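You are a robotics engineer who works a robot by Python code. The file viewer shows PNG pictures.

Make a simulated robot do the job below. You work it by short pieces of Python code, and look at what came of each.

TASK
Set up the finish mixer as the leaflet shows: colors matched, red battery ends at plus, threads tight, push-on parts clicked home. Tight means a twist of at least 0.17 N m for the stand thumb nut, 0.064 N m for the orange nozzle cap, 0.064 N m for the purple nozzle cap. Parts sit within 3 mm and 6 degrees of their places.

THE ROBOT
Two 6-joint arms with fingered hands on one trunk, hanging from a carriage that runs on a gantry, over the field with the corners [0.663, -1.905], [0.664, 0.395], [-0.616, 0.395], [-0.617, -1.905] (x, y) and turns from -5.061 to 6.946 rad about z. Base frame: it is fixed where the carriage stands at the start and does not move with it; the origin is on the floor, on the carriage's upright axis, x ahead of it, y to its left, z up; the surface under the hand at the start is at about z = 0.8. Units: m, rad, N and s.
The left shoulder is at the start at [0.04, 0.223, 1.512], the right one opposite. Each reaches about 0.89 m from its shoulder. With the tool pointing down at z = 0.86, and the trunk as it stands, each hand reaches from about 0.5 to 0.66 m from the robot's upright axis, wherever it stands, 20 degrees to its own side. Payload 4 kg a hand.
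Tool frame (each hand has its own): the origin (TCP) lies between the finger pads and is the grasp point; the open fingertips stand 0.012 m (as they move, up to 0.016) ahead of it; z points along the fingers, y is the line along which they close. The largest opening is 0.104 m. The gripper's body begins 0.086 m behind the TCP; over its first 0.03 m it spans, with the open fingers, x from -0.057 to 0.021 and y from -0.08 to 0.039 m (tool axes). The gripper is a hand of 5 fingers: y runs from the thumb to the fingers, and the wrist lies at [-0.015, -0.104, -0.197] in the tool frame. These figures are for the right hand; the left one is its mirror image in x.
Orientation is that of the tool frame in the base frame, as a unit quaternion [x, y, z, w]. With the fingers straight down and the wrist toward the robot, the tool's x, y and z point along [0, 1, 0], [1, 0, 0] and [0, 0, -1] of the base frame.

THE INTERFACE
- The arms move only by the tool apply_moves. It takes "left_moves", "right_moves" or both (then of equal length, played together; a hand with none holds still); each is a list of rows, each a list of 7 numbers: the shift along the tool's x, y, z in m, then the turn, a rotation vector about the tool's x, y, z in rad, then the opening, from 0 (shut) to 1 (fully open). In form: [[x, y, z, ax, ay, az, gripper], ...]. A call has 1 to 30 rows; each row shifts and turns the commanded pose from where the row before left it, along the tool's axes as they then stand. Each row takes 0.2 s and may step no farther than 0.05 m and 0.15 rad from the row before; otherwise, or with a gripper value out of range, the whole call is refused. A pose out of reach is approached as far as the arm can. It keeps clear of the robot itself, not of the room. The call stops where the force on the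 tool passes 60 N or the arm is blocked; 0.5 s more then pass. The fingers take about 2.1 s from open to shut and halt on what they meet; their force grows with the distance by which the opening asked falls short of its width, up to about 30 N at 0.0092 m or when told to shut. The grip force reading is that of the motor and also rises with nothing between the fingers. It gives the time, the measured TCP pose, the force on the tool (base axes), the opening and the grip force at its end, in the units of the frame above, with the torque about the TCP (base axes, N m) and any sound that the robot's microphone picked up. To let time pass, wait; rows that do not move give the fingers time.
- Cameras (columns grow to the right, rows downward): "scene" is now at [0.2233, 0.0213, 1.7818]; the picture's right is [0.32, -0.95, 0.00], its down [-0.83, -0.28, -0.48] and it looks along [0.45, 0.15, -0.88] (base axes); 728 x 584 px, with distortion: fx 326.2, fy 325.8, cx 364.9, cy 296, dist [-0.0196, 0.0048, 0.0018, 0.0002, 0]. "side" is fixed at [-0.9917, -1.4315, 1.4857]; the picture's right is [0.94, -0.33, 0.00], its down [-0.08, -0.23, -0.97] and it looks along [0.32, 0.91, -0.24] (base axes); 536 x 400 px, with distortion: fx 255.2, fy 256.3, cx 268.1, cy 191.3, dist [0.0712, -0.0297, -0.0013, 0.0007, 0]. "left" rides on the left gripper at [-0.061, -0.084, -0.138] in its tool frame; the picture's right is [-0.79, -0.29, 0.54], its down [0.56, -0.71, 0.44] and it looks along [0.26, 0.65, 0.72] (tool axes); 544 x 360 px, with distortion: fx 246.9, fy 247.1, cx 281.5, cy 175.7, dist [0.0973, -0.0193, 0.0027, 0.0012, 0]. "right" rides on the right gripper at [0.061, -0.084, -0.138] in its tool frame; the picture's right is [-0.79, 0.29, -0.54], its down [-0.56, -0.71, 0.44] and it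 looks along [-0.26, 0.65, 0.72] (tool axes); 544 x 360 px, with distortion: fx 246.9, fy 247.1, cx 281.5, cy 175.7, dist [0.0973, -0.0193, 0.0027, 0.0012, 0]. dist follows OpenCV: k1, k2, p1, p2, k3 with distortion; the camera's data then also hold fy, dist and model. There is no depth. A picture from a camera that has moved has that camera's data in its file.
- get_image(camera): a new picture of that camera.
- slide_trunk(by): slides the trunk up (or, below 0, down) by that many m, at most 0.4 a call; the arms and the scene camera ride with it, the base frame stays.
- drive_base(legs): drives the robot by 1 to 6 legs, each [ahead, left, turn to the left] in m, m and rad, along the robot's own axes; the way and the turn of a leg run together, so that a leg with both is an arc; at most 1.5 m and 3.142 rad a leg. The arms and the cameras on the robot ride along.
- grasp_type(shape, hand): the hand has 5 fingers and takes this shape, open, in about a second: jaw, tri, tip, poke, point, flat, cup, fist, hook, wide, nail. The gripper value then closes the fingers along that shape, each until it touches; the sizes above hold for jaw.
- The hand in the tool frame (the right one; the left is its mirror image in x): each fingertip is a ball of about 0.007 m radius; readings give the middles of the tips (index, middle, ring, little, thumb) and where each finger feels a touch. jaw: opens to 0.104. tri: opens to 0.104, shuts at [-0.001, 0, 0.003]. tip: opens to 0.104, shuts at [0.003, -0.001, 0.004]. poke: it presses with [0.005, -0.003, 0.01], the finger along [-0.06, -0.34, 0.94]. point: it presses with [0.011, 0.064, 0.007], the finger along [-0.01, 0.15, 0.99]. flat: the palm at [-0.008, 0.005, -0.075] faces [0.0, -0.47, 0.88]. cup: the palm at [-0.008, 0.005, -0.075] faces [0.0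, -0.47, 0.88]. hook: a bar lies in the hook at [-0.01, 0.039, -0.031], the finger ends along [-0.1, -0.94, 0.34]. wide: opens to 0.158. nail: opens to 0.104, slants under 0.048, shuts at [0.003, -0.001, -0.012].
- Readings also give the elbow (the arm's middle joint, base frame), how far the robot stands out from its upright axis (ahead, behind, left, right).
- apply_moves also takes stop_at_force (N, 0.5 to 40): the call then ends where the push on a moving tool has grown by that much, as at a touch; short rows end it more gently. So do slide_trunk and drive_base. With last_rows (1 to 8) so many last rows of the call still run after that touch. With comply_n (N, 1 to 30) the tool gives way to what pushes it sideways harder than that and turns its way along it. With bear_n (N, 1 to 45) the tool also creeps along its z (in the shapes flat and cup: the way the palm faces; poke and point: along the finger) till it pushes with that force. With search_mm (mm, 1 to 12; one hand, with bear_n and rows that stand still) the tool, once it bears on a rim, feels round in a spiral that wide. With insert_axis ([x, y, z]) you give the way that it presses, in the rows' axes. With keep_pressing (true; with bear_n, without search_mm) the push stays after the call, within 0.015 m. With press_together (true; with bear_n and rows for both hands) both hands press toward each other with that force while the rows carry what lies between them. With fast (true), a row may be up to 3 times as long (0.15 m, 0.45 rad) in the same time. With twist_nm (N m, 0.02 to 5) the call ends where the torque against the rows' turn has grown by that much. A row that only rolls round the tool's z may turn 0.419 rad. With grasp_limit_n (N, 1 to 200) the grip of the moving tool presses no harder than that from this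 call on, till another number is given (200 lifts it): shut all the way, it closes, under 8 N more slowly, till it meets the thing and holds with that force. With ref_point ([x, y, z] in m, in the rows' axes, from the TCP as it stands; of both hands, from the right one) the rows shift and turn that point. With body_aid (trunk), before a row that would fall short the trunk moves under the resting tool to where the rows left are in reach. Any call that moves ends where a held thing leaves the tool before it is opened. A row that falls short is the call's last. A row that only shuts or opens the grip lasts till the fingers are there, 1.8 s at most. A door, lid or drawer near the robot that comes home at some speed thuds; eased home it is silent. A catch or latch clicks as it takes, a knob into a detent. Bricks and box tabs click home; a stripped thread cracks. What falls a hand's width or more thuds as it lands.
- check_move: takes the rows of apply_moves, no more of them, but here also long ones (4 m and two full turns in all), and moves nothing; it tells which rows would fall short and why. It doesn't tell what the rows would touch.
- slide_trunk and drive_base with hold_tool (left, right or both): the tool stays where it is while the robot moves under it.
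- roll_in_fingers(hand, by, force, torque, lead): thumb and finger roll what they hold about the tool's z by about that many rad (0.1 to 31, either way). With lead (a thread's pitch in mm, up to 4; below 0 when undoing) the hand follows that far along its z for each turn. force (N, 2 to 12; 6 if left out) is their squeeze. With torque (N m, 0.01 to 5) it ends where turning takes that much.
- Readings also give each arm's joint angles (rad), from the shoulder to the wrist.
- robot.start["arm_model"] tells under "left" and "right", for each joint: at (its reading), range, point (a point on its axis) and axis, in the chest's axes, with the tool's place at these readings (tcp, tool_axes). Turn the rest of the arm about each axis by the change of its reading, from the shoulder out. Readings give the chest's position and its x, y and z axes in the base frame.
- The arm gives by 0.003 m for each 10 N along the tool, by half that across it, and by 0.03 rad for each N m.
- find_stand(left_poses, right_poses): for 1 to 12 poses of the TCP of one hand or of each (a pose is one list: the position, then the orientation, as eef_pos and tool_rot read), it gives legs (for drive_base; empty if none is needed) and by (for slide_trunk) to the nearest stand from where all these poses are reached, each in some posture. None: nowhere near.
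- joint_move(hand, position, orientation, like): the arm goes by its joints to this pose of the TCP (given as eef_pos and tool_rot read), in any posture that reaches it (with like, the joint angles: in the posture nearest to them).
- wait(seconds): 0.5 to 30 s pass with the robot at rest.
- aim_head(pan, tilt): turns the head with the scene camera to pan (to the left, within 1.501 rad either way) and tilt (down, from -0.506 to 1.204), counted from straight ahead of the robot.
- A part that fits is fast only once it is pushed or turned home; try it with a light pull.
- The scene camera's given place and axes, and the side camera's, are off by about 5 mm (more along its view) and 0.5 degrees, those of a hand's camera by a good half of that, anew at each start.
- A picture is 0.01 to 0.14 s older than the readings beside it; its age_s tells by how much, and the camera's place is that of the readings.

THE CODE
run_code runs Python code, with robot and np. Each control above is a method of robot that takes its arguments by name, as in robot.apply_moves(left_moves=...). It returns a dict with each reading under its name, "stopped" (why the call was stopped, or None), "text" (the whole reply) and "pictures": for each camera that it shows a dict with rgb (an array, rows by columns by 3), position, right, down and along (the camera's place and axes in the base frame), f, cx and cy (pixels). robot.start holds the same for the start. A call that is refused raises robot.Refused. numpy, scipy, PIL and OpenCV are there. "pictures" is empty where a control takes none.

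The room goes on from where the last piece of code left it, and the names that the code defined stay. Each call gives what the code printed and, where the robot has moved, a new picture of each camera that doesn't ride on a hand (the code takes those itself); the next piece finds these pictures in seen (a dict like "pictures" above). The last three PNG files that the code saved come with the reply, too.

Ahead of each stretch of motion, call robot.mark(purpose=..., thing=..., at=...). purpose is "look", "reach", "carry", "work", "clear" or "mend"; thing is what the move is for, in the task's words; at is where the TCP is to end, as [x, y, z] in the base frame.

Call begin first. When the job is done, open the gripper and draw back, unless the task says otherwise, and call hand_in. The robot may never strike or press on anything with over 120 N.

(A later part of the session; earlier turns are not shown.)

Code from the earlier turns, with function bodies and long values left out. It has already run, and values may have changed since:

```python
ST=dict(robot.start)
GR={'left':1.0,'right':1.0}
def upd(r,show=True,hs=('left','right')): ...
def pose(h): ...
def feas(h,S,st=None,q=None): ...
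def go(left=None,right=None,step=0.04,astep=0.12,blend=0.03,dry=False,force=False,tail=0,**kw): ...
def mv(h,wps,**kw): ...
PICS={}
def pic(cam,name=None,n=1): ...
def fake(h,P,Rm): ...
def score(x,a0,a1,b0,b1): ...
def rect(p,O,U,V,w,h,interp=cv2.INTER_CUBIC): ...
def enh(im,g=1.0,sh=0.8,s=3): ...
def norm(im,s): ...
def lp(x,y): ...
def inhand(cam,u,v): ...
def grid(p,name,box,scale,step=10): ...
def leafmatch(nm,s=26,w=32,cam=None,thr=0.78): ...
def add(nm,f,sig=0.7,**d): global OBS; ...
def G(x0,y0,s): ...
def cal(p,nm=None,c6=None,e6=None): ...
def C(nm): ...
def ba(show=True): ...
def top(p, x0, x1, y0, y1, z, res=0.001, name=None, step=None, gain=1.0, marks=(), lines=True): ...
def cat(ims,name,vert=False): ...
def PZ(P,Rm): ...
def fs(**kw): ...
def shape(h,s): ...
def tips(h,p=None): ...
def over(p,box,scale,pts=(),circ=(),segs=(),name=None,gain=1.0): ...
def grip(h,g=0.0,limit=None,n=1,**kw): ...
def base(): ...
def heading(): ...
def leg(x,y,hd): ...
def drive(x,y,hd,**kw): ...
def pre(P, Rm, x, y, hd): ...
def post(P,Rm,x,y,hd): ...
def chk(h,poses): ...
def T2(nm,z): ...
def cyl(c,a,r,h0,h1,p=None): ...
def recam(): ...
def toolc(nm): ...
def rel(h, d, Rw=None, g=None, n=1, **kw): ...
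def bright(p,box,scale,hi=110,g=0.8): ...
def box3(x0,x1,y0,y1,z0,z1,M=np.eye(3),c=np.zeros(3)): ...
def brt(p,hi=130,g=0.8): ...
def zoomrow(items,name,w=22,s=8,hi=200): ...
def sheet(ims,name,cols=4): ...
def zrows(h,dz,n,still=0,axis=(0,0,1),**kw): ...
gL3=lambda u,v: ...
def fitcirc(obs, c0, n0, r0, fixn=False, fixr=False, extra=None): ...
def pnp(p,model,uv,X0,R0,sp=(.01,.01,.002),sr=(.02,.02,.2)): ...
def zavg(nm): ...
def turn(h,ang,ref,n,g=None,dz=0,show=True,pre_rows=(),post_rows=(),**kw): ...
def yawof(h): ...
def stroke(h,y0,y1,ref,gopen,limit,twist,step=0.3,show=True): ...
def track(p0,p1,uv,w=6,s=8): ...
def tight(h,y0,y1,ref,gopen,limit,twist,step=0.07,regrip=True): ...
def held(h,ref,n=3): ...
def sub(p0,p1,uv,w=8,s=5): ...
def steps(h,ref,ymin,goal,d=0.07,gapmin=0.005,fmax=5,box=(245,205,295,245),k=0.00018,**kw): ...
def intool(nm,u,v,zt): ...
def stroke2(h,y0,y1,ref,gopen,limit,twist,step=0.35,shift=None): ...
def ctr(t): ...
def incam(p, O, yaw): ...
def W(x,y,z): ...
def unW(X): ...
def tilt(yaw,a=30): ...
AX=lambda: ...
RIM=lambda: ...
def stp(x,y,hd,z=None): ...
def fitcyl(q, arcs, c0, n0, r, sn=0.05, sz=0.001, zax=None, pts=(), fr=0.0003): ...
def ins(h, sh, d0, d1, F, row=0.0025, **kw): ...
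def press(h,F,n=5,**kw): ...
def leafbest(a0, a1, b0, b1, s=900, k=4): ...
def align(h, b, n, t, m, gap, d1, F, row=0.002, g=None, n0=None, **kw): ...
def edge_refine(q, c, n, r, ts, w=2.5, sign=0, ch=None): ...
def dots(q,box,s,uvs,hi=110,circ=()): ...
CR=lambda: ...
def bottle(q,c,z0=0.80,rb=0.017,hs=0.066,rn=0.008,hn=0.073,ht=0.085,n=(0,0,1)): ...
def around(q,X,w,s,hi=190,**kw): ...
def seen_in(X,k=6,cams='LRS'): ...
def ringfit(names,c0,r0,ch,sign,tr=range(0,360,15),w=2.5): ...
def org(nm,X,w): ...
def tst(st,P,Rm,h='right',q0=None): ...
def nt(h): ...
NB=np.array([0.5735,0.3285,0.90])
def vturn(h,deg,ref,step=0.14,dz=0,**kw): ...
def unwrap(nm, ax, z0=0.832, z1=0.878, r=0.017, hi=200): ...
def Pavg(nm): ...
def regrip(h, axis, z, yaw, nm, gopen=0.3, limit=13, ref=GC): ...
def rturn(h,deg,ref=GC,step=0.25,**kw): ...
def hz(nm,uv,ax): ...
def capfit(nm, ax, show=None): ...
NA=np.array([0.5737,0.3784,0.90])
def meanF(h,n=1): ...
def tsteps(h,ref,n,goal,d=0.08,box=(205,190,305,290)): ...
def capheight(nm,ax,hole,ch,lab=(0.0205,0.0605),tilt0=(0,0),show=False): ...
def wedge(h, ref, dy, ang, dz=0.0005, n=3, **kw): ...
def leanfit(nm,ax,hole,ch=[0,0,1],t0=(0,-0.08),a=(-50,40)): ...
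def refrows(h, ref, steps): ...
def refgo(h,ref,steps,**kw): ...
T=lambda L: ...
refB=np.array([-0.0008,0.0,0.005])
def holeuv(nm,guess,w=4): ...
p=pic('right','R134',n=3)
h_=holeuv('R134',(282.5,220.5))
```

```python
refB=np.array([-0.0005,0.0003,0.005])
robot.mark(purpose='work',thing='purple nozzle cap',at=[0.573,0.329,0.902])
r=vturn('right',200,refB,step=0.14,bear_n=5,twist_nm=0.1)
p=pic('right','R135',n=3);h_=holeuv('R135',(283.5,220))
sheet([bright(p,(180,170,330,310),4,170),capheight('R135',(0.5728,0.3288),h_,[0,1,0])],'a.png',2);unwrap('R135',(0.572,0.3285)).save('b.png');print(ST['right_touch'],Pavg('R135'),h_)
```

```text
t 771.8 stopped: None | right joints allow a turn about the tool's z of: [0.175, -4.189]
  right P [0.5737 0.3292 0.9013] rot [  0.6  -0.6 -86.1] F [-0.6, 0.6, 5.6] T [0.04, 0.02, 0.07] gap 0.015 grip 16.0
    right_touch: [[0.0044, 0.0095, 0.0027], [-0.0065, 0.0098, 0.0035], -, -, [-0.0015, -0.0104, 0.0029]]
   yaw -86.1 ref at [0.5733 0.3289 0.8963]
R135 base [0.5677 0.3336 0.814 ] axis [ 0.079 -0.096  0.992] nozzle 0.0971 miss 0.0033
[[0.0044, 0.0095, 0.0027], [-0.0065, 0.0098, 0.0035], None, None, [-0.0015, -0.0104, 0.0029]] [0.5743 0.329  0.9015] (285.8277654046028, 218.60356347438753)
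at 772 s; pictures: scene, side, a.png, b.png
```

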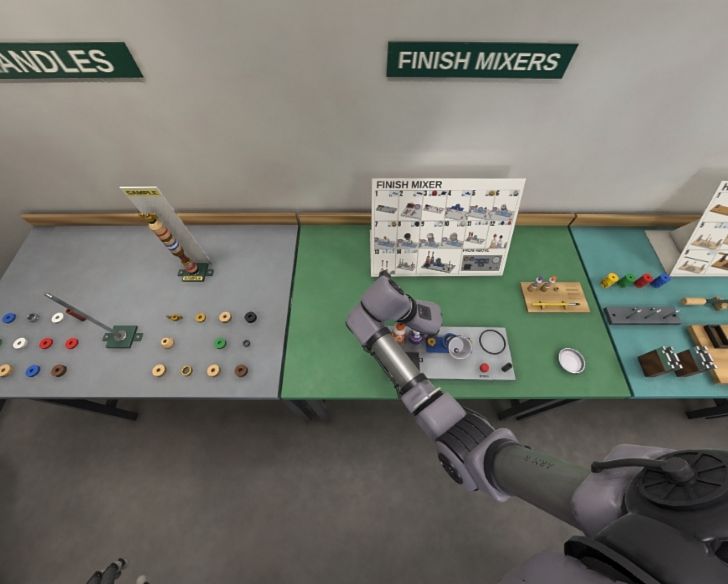

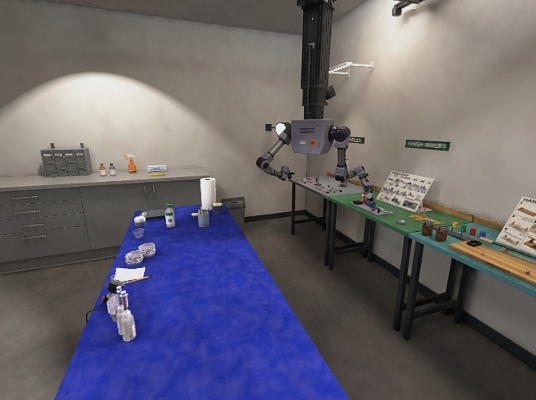

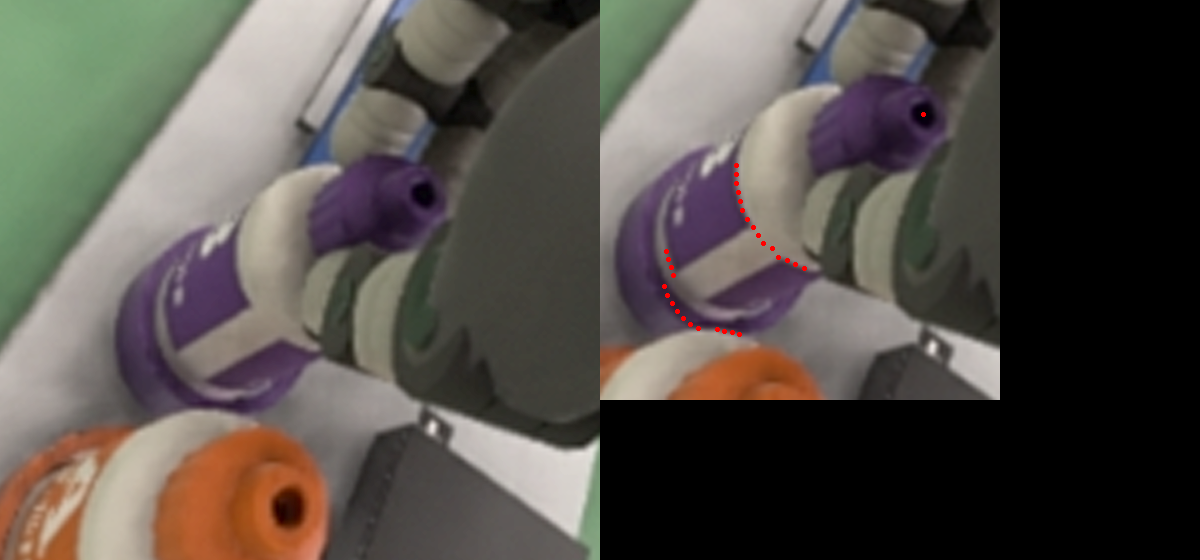

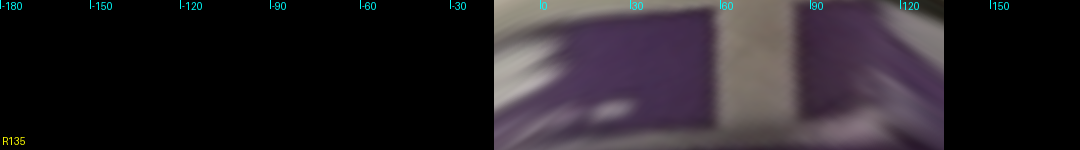

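```python
robot.mark(purpose='reach',thing='purple nozzle cap',at=[0.5733,0.3285,0.9025])
r=regrip('right',(0.5735,0.3287),0.9042,114,'R135',gopen=0.28,limit=16,ref=refB)
p=pic('right','R136',n=3);h_=holeuv('R136',(283.5,220))
sheet([bright(p,(180,170,330,310),4,170),capheight('R136',(0.5728,0.3288),h_,[0,1,0])],'a.png',2);unwrap('R136',(0.5728,0.3285)).save('b.png');print(ST['right_touch'],Pavg('R136'),h_)
```

```text
t 776.9 stopped: None | right joints allow a turn about the tool's z of: [3.665, -0.698]
  right P [0.572  0.3288 0.9018] rot [  0.1  -0.1 114. ] F [0.4, 0.9, 0.9] T [0.02, -0.01, 0.01] gap 0.0156 grip 10.8
    right_mean force: [-0.52, 0.34, 0.4]
    right_touch: [[0.0032, 0.01, 0.004], [-0.0068, 0.0085, 0.0041], -, -, [0.0008, -0.0111, 0.0026]]
   yaw 114.0 shift [-0.0004 -0.     -0.0027]
R136 base [0.5733 0.3316 0.8145] axis [-0.003 -0.021  1.   ] nozzle 0.0992 miss 0.0002
[[0.0032, 0.01, 0.004], [-0.0068, 0.0085, 0.0041], None, None, [0.0008, -0.0111, 0.0026]] [0.5719 0.3288 0.9028] (283.823335979136, 220.96008617757118)
at 777 s; pictures: scene, side, a.png, b.png
```

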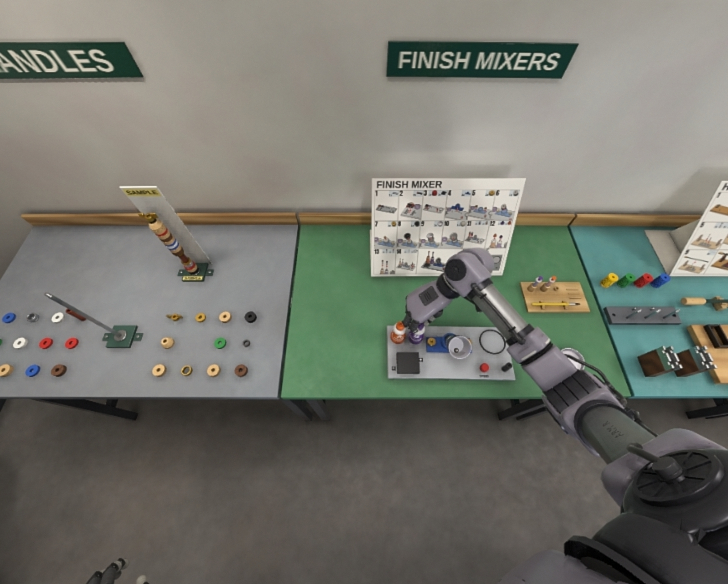

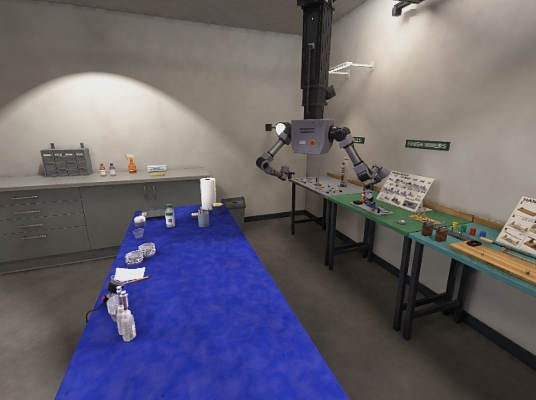

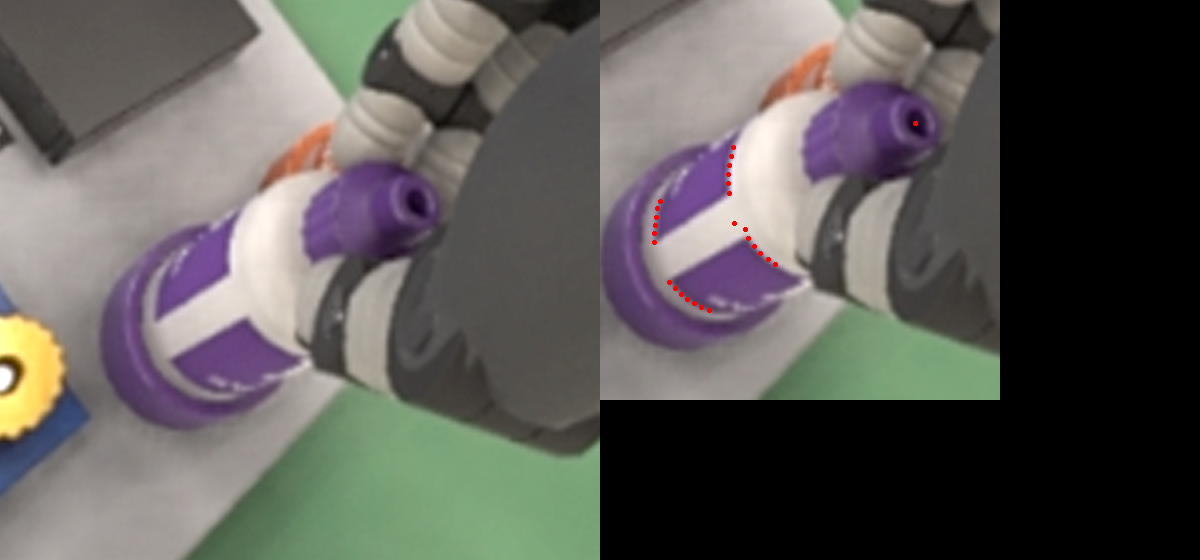

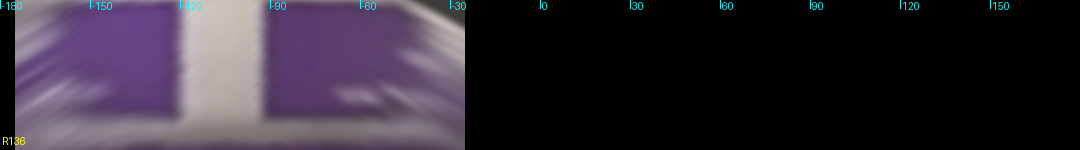

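```python
refB=np.array([-0.0007,-0.0003,0.005])
robot.mark(purpose='work',thing='purple nozzle cap',at=[0.573,0.329,0.900])
r=vturn('right',200,refB,step=0.14,bear_n=5,twist_nm=0.1)
p=pic('right','R137',n=3);h_=holeuv('R137',(283.5,220))
sheet([bright(p,(180,170,330,310),4,170),capheight('R137',(0.5728,0.3288),h_,[0,1,0])],'a.png',2);unwrap('R137',(0.5735,0.3285)).save('b.png');print(ST['right_touch'],Pavg('R137'),h_)
```

```text
t 782.3 stopped: None | right joints allow a turn about the tool's z of: [0.175, -4.189]
  right P [0.5739 0.3278 0.8991] rot [ -0.1  -0.3 -85.8] F [0.2, 0.4, 4.4] T [-0.04, 0.01, -0.01] gap 0.0147 grip 15.7
    right_touch: [[0.0033, 0.0105, 0.0022], [-0.0076, 0.0074, 0.0022], -, -, [-0.0005, -0.0112, 0.0022]]
   yaw -85.8 ref at [0.5732 0.328  0.8941]
R137 base [0.5774 0.3316 0.8144] axis [-0.061 -0.063  0.996] nozzle 0.0948 miss 0.0009
[[0.0033, 0.0105, 0.0022], [-0.0076, 0.0074, 0.0022], None, None, [-0.0005, -0.0112, 0.0022]] [0.5745 0.3277 0.8997] (285.13568773234203, 219.97397769516726)
at 782 s; pictures: scene, side, a.png, b.png
```

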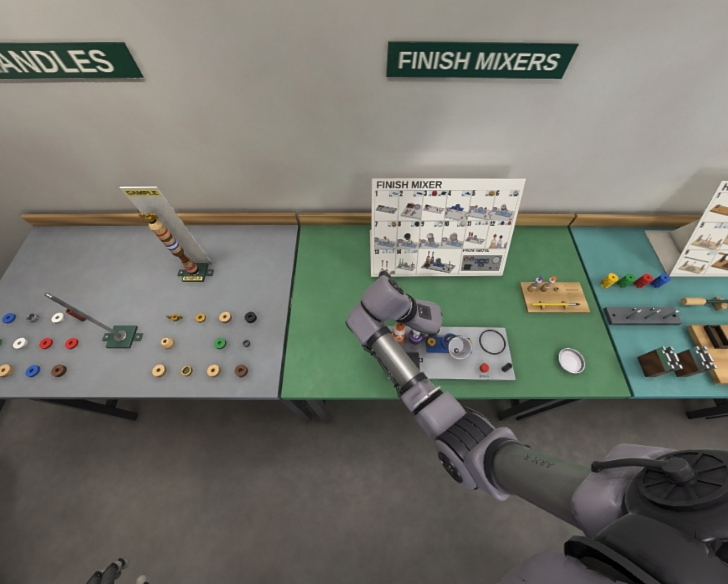

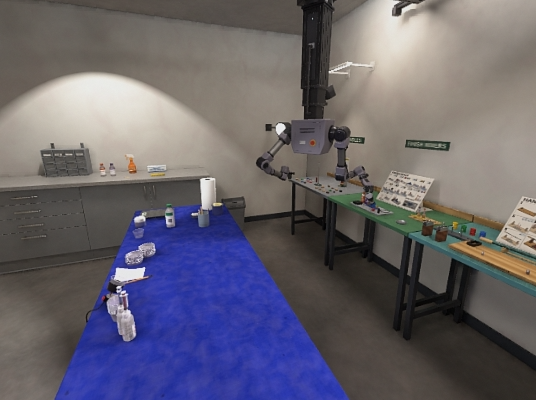

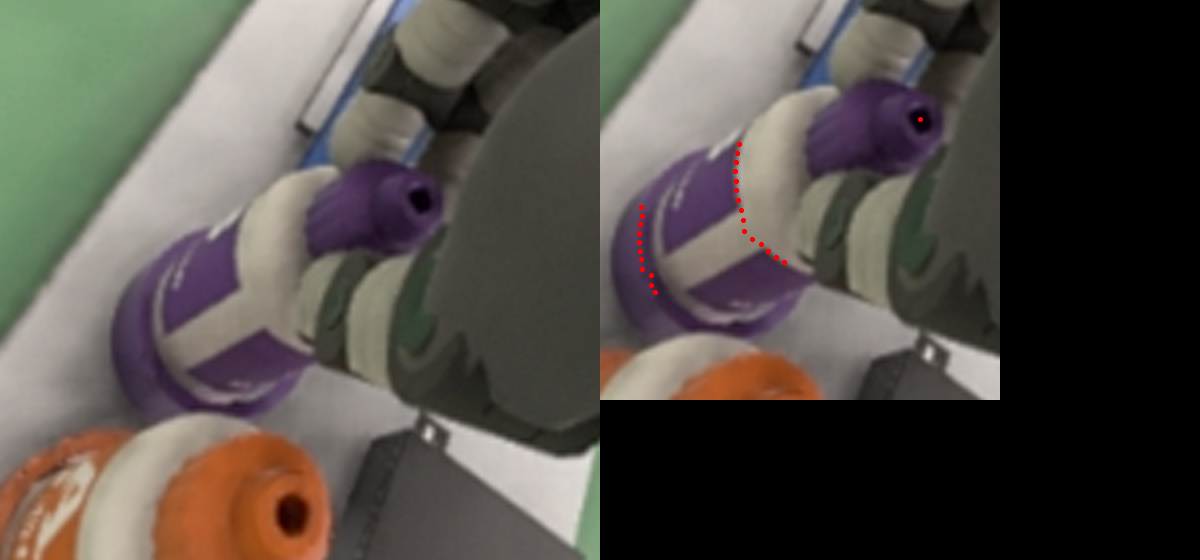

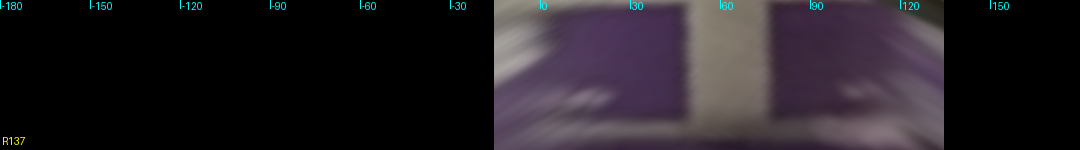

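```python
robot.mark(purpose='reach',thing='purple nozzle cap',at=[0.5733,0.3285,0.901])
r=regrip('right',(0.5738,0.3283),0.9028,130,'R137',gopen=0.28,limit=20,ref=refB)
p=pic('right','R138',n=3);h_=holeuv('R138',(283.5,220))
sheet([bright(p,(180,170,330,310),4,170),capheight('R138',(0.5728,0.3288),h_,[0,1,0])],'a.png',2);unwrap('R138',(0.5728,0.3285)).save('b.png');print(ST['right_touch'],Pavg('R138'),h_)
```

```text
t 787.4 stopped: None | right joints allow a turn about the tool's z of: [4.014, -0.349]
  right P [0.5707 0.3283 0.8999] rot [  0.    0.  129.6] F [-0.2, -0.3, -0.2] T [-0.01, 0.01, 0.01] gap 0.0159 grip 13.4
    right_mean force: [0.05, 0.12, 0.28]
    right_touch: [[0.0044, 0.01, 0.0039], [-0.0072, 0.0088, 0.0033], -, -, [0.0, -0.0097, 0.0025]]
   yaw 129.6 shift [ 0.0001 -0.0004 -0.0031]
R138 base [0.572  0.3315 0.8146] axis [-0.013 -0.02   1.   ] nozzle 0.0976 miss 0.0001
[[0.0044, 0.01, 0.0039], [-0.0072, 0.0088, 0.0033], None, None, [0.0, -0.0097, 0.0025]] [0.5706 0.3284 0.9005] (284.16724912631054, 219.24812780828756)
at 787 s; pictures: scene, side, a.png, b.png
```

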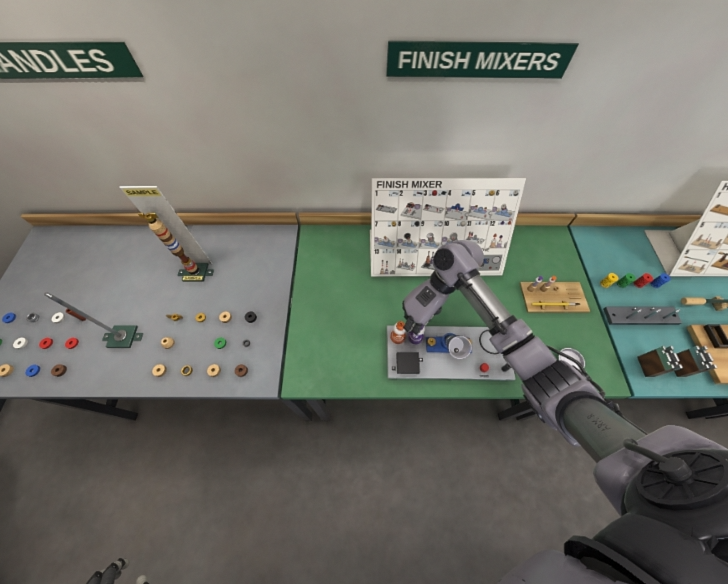

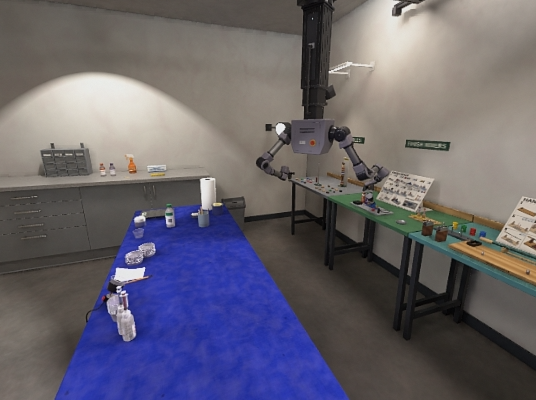

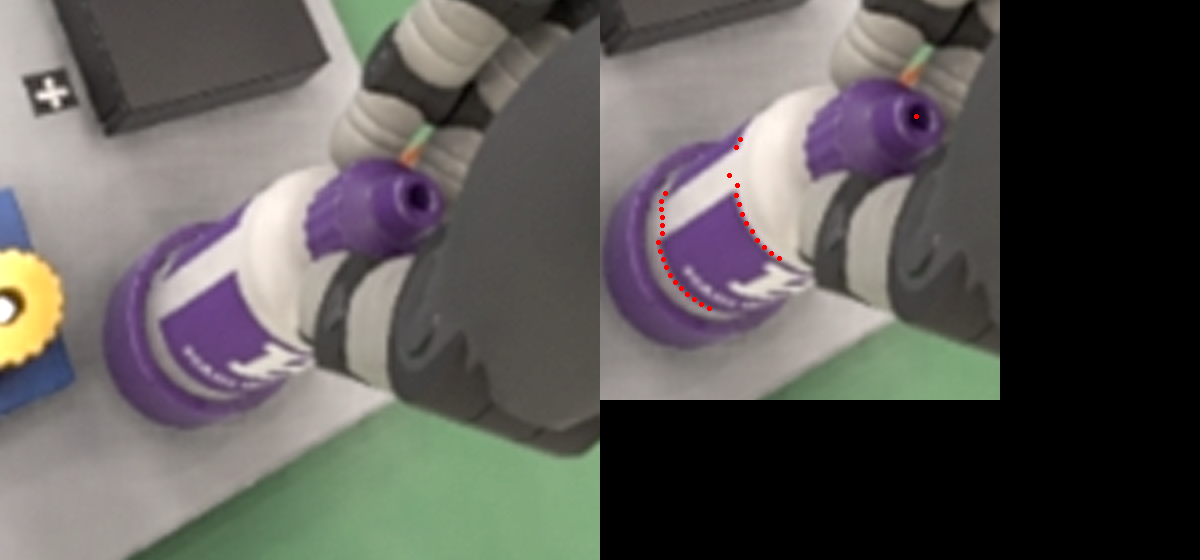

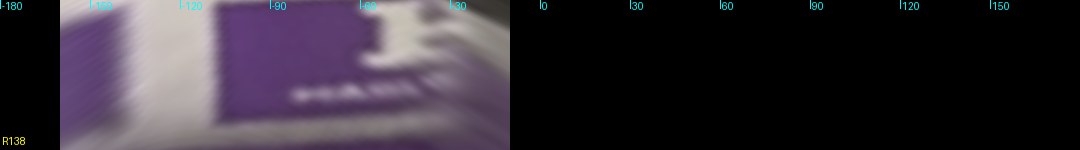

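```python
refB=np.array([-0.0007,0.0003,0.005])
robot.mark(purpose='work',thing='purple nozzle cap',at=[0.572,0.329,0.899])
r=vturn('right',135,refB,step=0.14,bear_n=4.5,twist_nm=0.1)
p=pic('right','R139',n=3);h_=holeuv('R139',(283.5,220))
sheet([bright(p,(180,170,330,310),4,170),capheight('R139',(0.5728,0.3288),h_,[0,1,0])],'a.png',2);unwrap('R139',(0.5735,0.3285)).save('b.png');print(ST['right_touch'],Pavg('R139'),h_)
bright(p,(0,0,544,360),2,200).save('c.png')
```

```text
t 791.4 stopped: None | right joints allow a turn about the tool's z of: [1.571, -2.793]
  right P [0.5725 0.3292 0.8976] rot [ 0.2  0.  -5.4] F [-0.2, 0.1, 3.4] T [0.0, 0.0, 0.01] gap 0.0142 grip 19.9
    right_touch: [[0.0039, 0.0099, 0.0021], [-0.0066, 0.0086, 0.0034], -, -, [0.0009, -0.0099, 0.0021]]
   yaw -5.4 ref at [0.5727 0.3285 0.8926]
R139 base [0.5749 0.3261 0.8146] axis [-0.013  0.01   1.   ] nozzle 0.0971 miss 0.0002
[[0.0039, 0.0099, 0.0021], [-0.0066, 0.0086, 0.0034], None, None, [0.0009, -0.0099, 0.0021]] [0.5728 0.3288 0.8989] (285.18216970998924, 219.4358754027927)
at 791 s; pictures: scene, side, a.png, b.png, c.png
```

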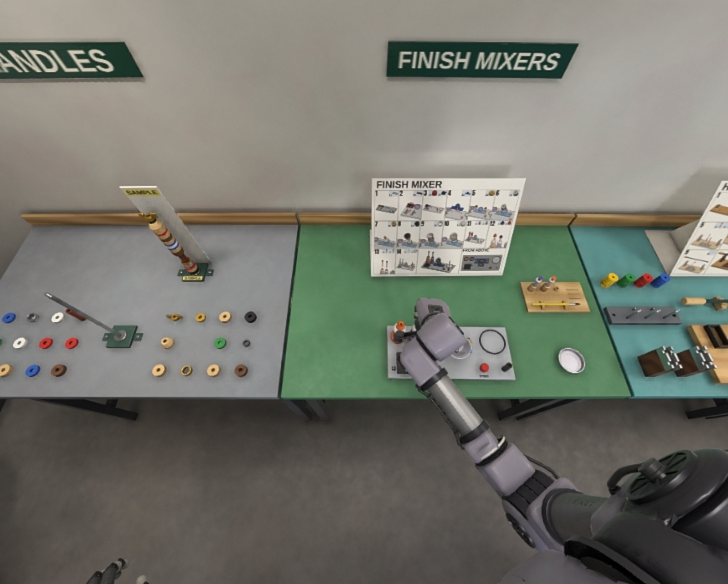

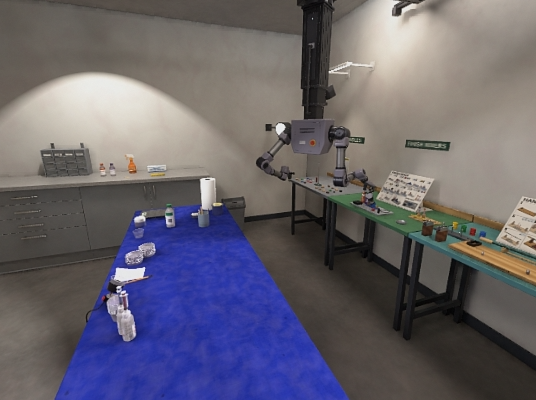

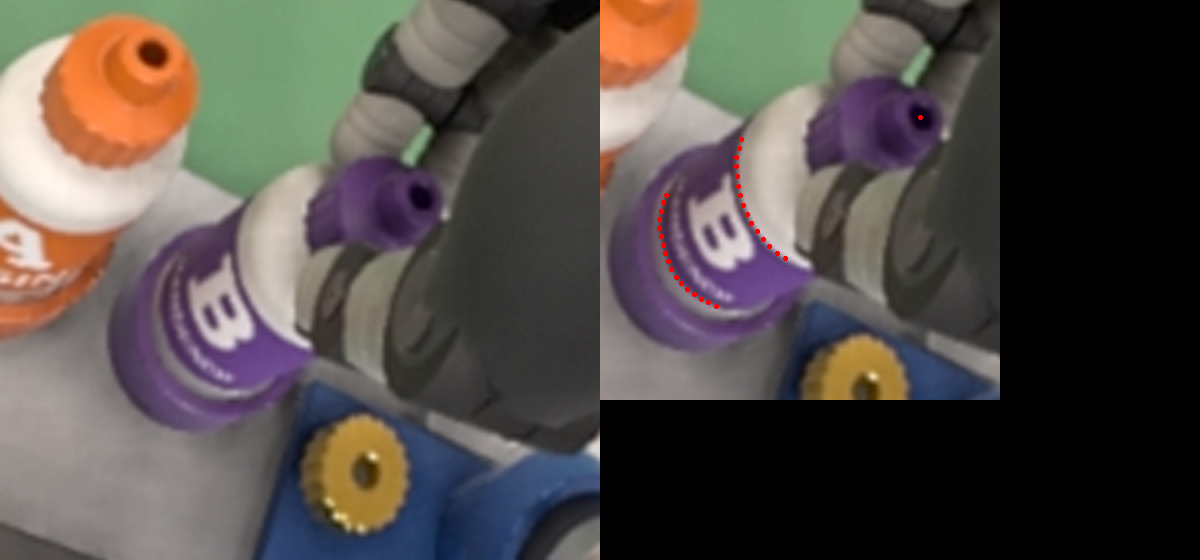

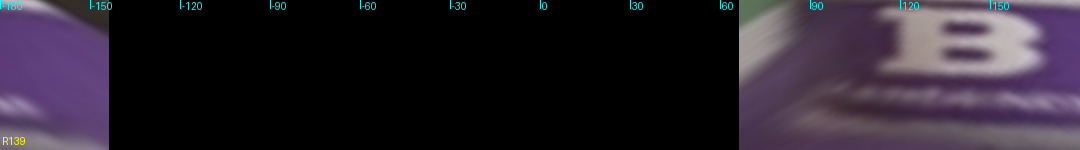

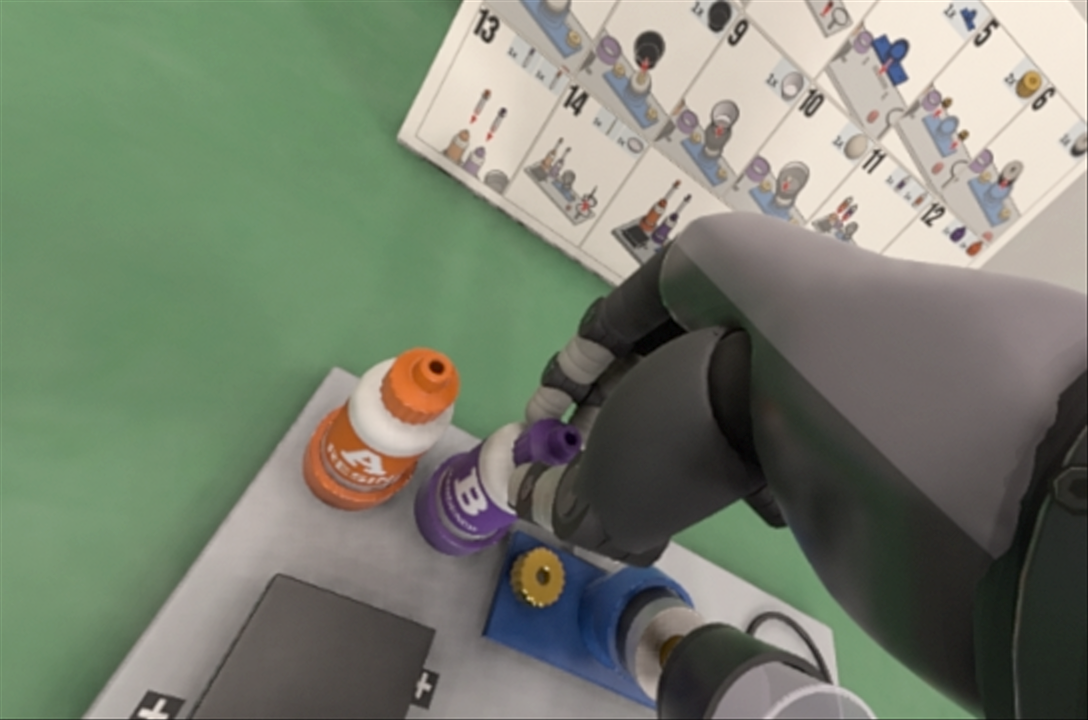

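```python
steps=[((0.0075,0,0.0011),(0,0.12,0),0,6)]
rows=refrows('right',refB,steps)+[[0,0,0,0,0,0.1,0]]*12
print(robot.check_move(right_moves=rows)['text'][:100])
r=refgo('right',refB,steps,grasp_limit_n=22,stop_at_force=4.5)
print(meanF('right'),ST['right_grip_force'],ST['right_touch'])
p=pic('right','R140',n=2);over(brt(C('R140'),170,1),(180,170,330,310),5,circ=[([NB[0],NB[1],0.8305],0.018,[0,0,1]),([NB[0],NB[1],0.8305],0.0215,[0,0,1])]).save('a.png')
```

```text
every row is in reach
right fingertips at the last pose, as now bent (base frame): [[0.589, 0.319, 0
t 793.1 stopped: None | right joints allow a turn about the tool's z of: [1.571, -2.618]
  right P [0.5798 0.3307 0.9003] rot [-0.4  6.7 -5.4] F [-1.0, -0.2, 2.9] T [0.0, -0.02, 0.0] gap 0.0141 grip 21.6
    right_touch: [[0.0039, 0.009, 0.0034], [-0.0077, 0.0084, 0.0032], -, -, [-0.0002, -0.01, 0.0018]]
   yaw -5.4 ref [0.5794 0.33   0.8953] z [-0.117 -0.002 -0.993]
(array([-0.57,  0.18,  3.76]), array([-0.02, -0.03,  0.01])) 21.6 [[0.0039, 0.0091, 0.0034], [-0.0069, 0.0073, 0.0022], None, None, [0.0, -0.0106, 0.0025]]
at 794 s; pictures: scene, side, a.png
```

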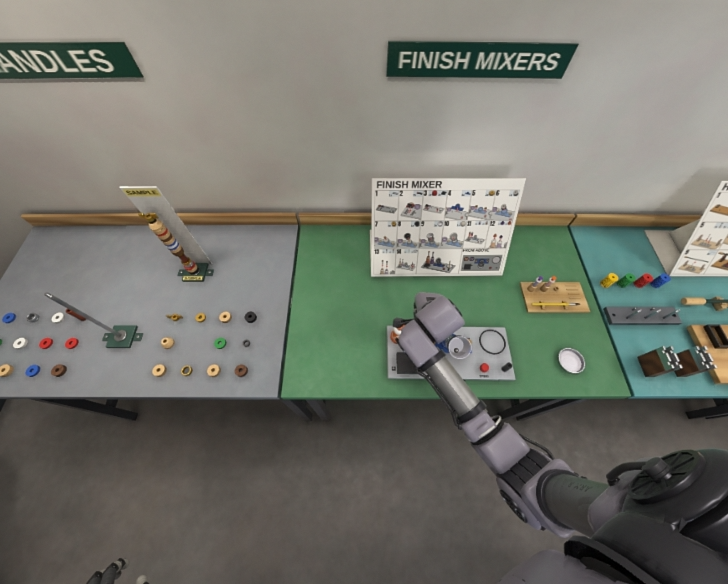

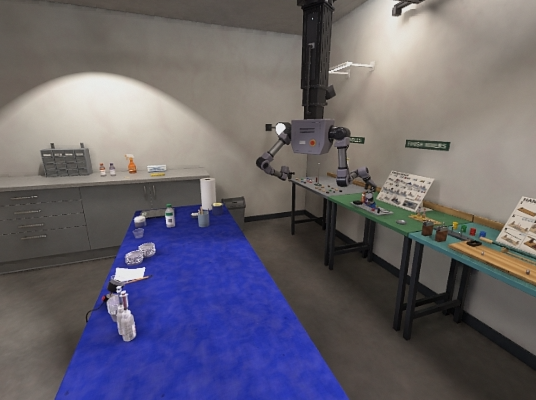

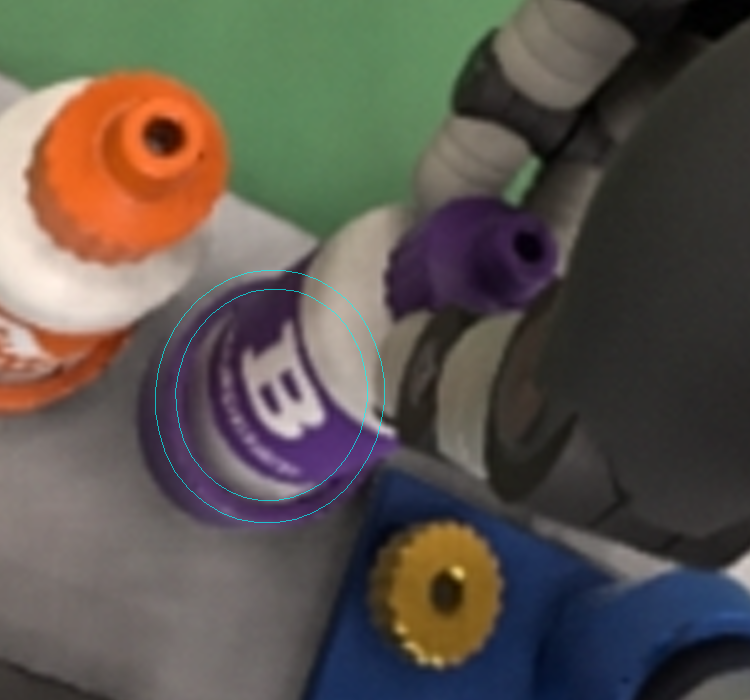

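```python
r=refgo('right',refB,[((0.004,0,0.0003),(0,0.02,0),0,4)],stop_at_force=3.6)
print(meanF('right'),ST['right_grip_force'],ST['right_touch'])
p=pic('right','R141',n=2);over(brt(C('R141'),170,1),(180,170,330,310),5,circ=[([NB[0],NB[1],0.8305],0.018,[0,0,1]),([NB[0],NB[1],0.8305],0.0215,[0,0,1])]).save('a.png')
```

```text
t 795.5 stopped: stopped in row 4 (right hand): the force on the tool changed by as much as was asked; the commanded pose now lies on the row's line, as far along as the tool got | right joints allow a turn about the tool's z of: [1.571, -2.618] | stopped in row 4 (right hand): the force on the tool changed by as much as was asked; the commanded pose now lies on the row's line, as far along as the tool got
  right P [0.5824 0.33   0.8995] rot [-0.5  8.3 -5.3] F [-3.2, -0.2, 3.6] T [-0.01, 0.0, -0.02] gap 0.0138 grip 22.0
    right_touch: [[0.0032, 0.0089, 0.0023], [-0.0067, 0.0082, 0.003], -, -, [0.0001, -0.0094, 0.0019]]
   yaw -5.3 ref [0.5819 0.3293 0.8945] z [-0.144 -0.002 -0.99 ]
(array([-3.79, -0.54,  4.73]), array([0.01, 0.02, 0.  ])) 22.1 [[0.0039, 0.0085, 0.0028], [-0.0071, 0.0081, 0.0025], None, None, [0.0001, -0.0114, 0.0016]]
at 796 s; pictures: scene, side, a.png
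```

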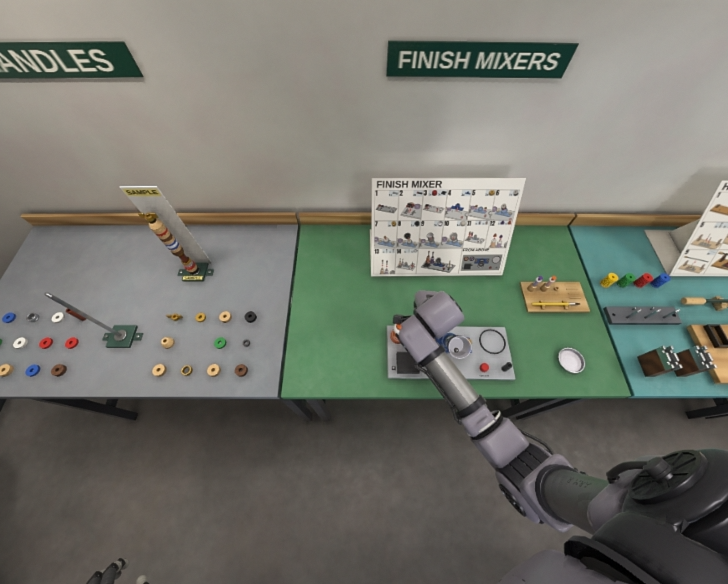

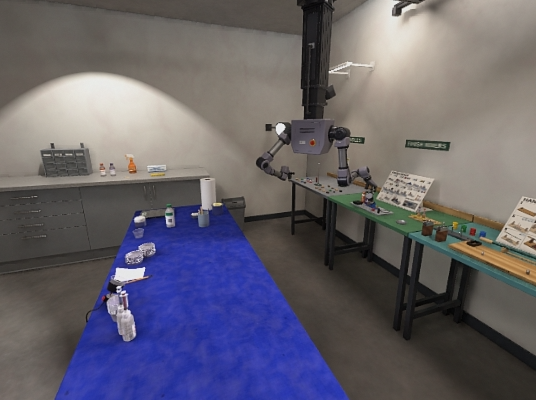

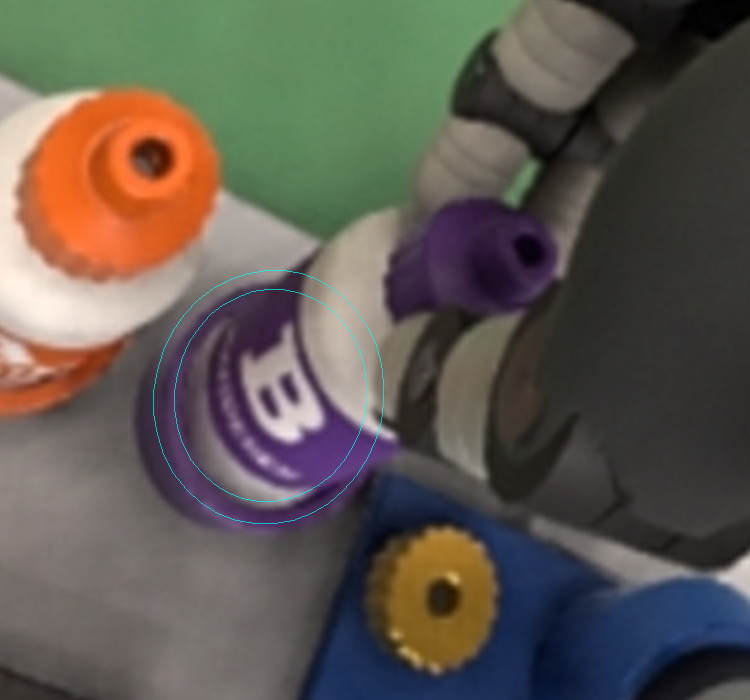

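```python
r=rturn('right',60,refB,step=0.06,twist_nm=0.11)
p=pic('right','R142',n=2)
held('right',refB,2);print(ST['right_mean force'])
sheet([bright(PICS[k],(190,185,310,295),5,170) for k in('R141','R142')],'a.png',2)
sheet([unwrap(k,(0.577,0.3285)) for k in('R141','R142')],'b.png',1)
```

```text
t 800.4 stopped: stopped in row 15 (right hand): the torque grew by the amount asked; the commanded pose is now the measured one | right joints allow a turn about the tool's z of: [0.698, -3.491] | stopped in row 15 (right hand): the torque grew by the amount asked; the commanded pose is now the measured one
  right P [0.5839 0.3294 0.8997] rot [ -3.7   7.2 -52. ] F [-1.6, -0.2, 2.4] T [0.0, 0.01, 0.1] gap 0.0131 grip 22.0
    right_touch: [[0.0044, 0.0093, 0.0023], [-0.0081, 0.0092, 0.0037], -, -, [0.0008, -0.0101, 0.0025]]
   yaw -52.3 ref at [0.5829 0.3287 0.8948]
twist held [0.092 0.129] mean 0.110 yaw -52.3 [[0.0041, 0.0091, 0.0036], [-0.0088, 0.0088, 0.0032], None, None, [0.0006, -0.0095, 0.0022]]
[-1.68, -0.23, 2.11]
at 801 s; pictures: scene, side, a.png, b.png
```

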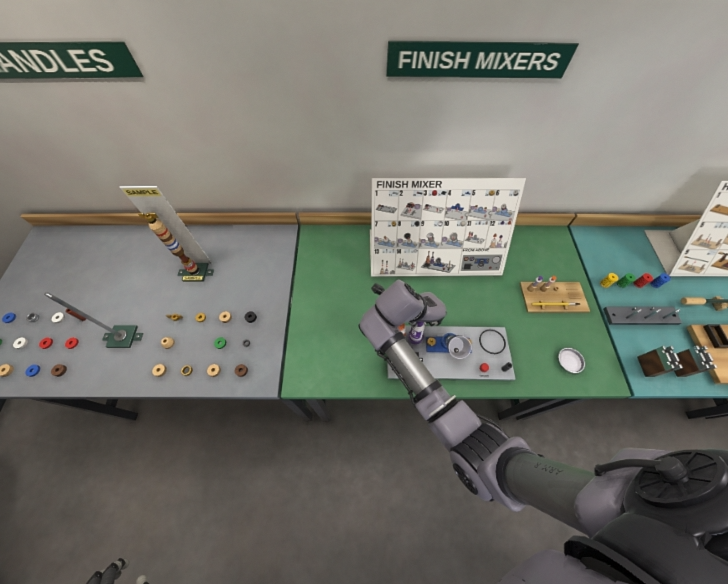

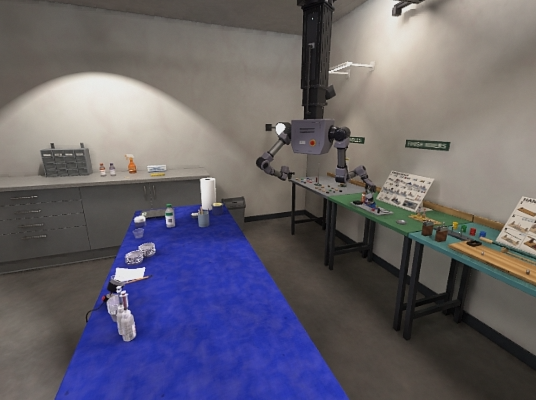

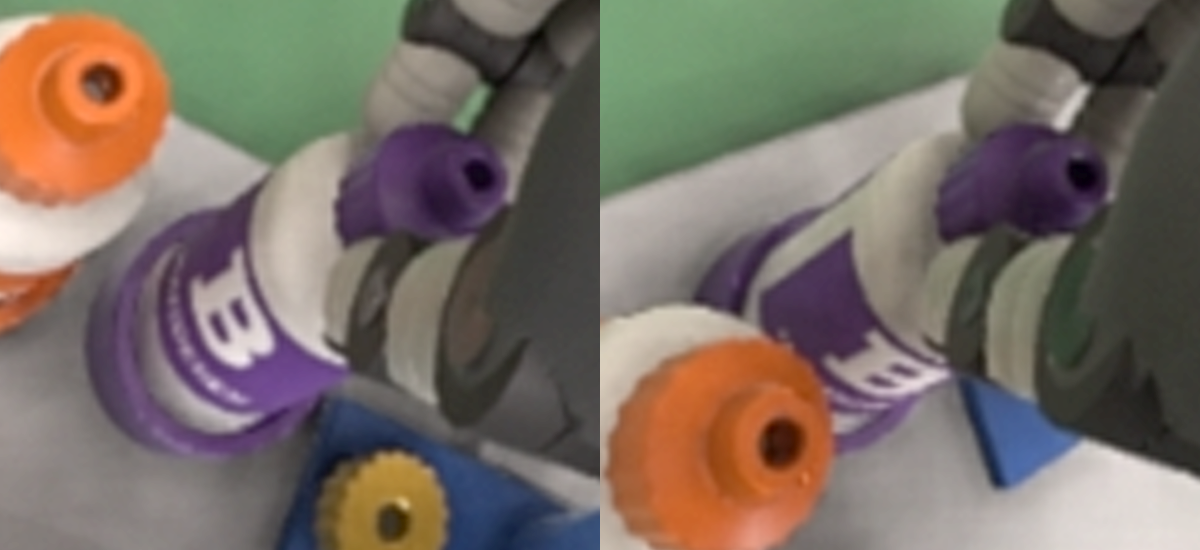

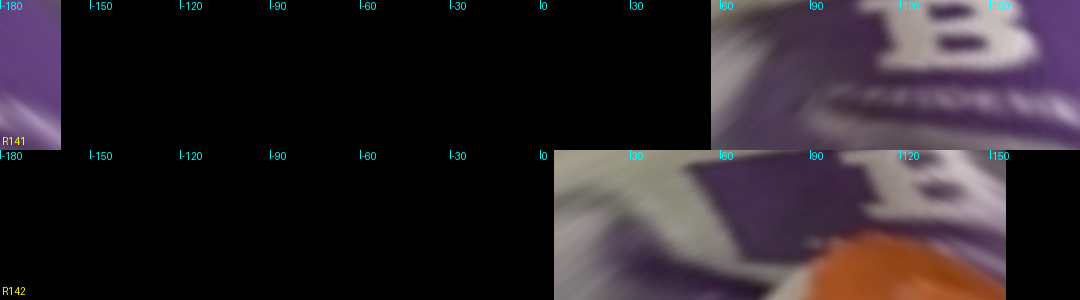

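```python
P,Rm=pose('right');c=P+Rm@refB;zt=Rm[:,2];w=np.cross(zt,[0,0,-1.]);w*=np.arcsin(np.linalg.norm(w))/np.linalg.norm(w);print(c,zt,w)
robot.mark(purpose='clear',thing='purple nozzle cap',at=[0.5735,0.3285,0.935])
rows=refrows('right',refB,[((0.5737-c[0],0.3285-c[1],-0.0004),w,-np.radians(7),4),((0,0,0),(0,0,0),-np.radians(43),3)])
rows+=[[0,0,0,0,0,0,0.33]]
r=upd(robot.apply_moves(right_moves=rows,ref_point=[float(x) for x in refB]),hs=('right',));GR['right']=0.33
p=pic('right','R143',n=3);bright(p,(140,150,330,310),5,170).save('a.png');sheet([unwrap('R143',NB),unwrap('R143',NA)],'b.png',1)
print(yawof('right'),pose('right')[1][:,2])
bright(p,(200,0,420,130),5,220).save('c.png')
```

```text
[0.5828 0.3288 0.8948] [-0.1363 -0.0025 -0.9907] [ 0.0025 -0.1368  0.    ]
t 804.3 stopped: None | right joints allow a turn about the tool's z of: [1.745, -2.618]
  right P [0.5743 0.3294 0.8986] rot [ 0.2  0.2 -1.9] F [0.5, 0.1, -0.6] T [-0.04, -0.01, 0.03] gap 0.0336 grip 0.1
-1.9442748423181555 [-0.0042  0.0043 -1.    ]
at 804 s; pictures: scene, side, a.png, b.png, c.png
```

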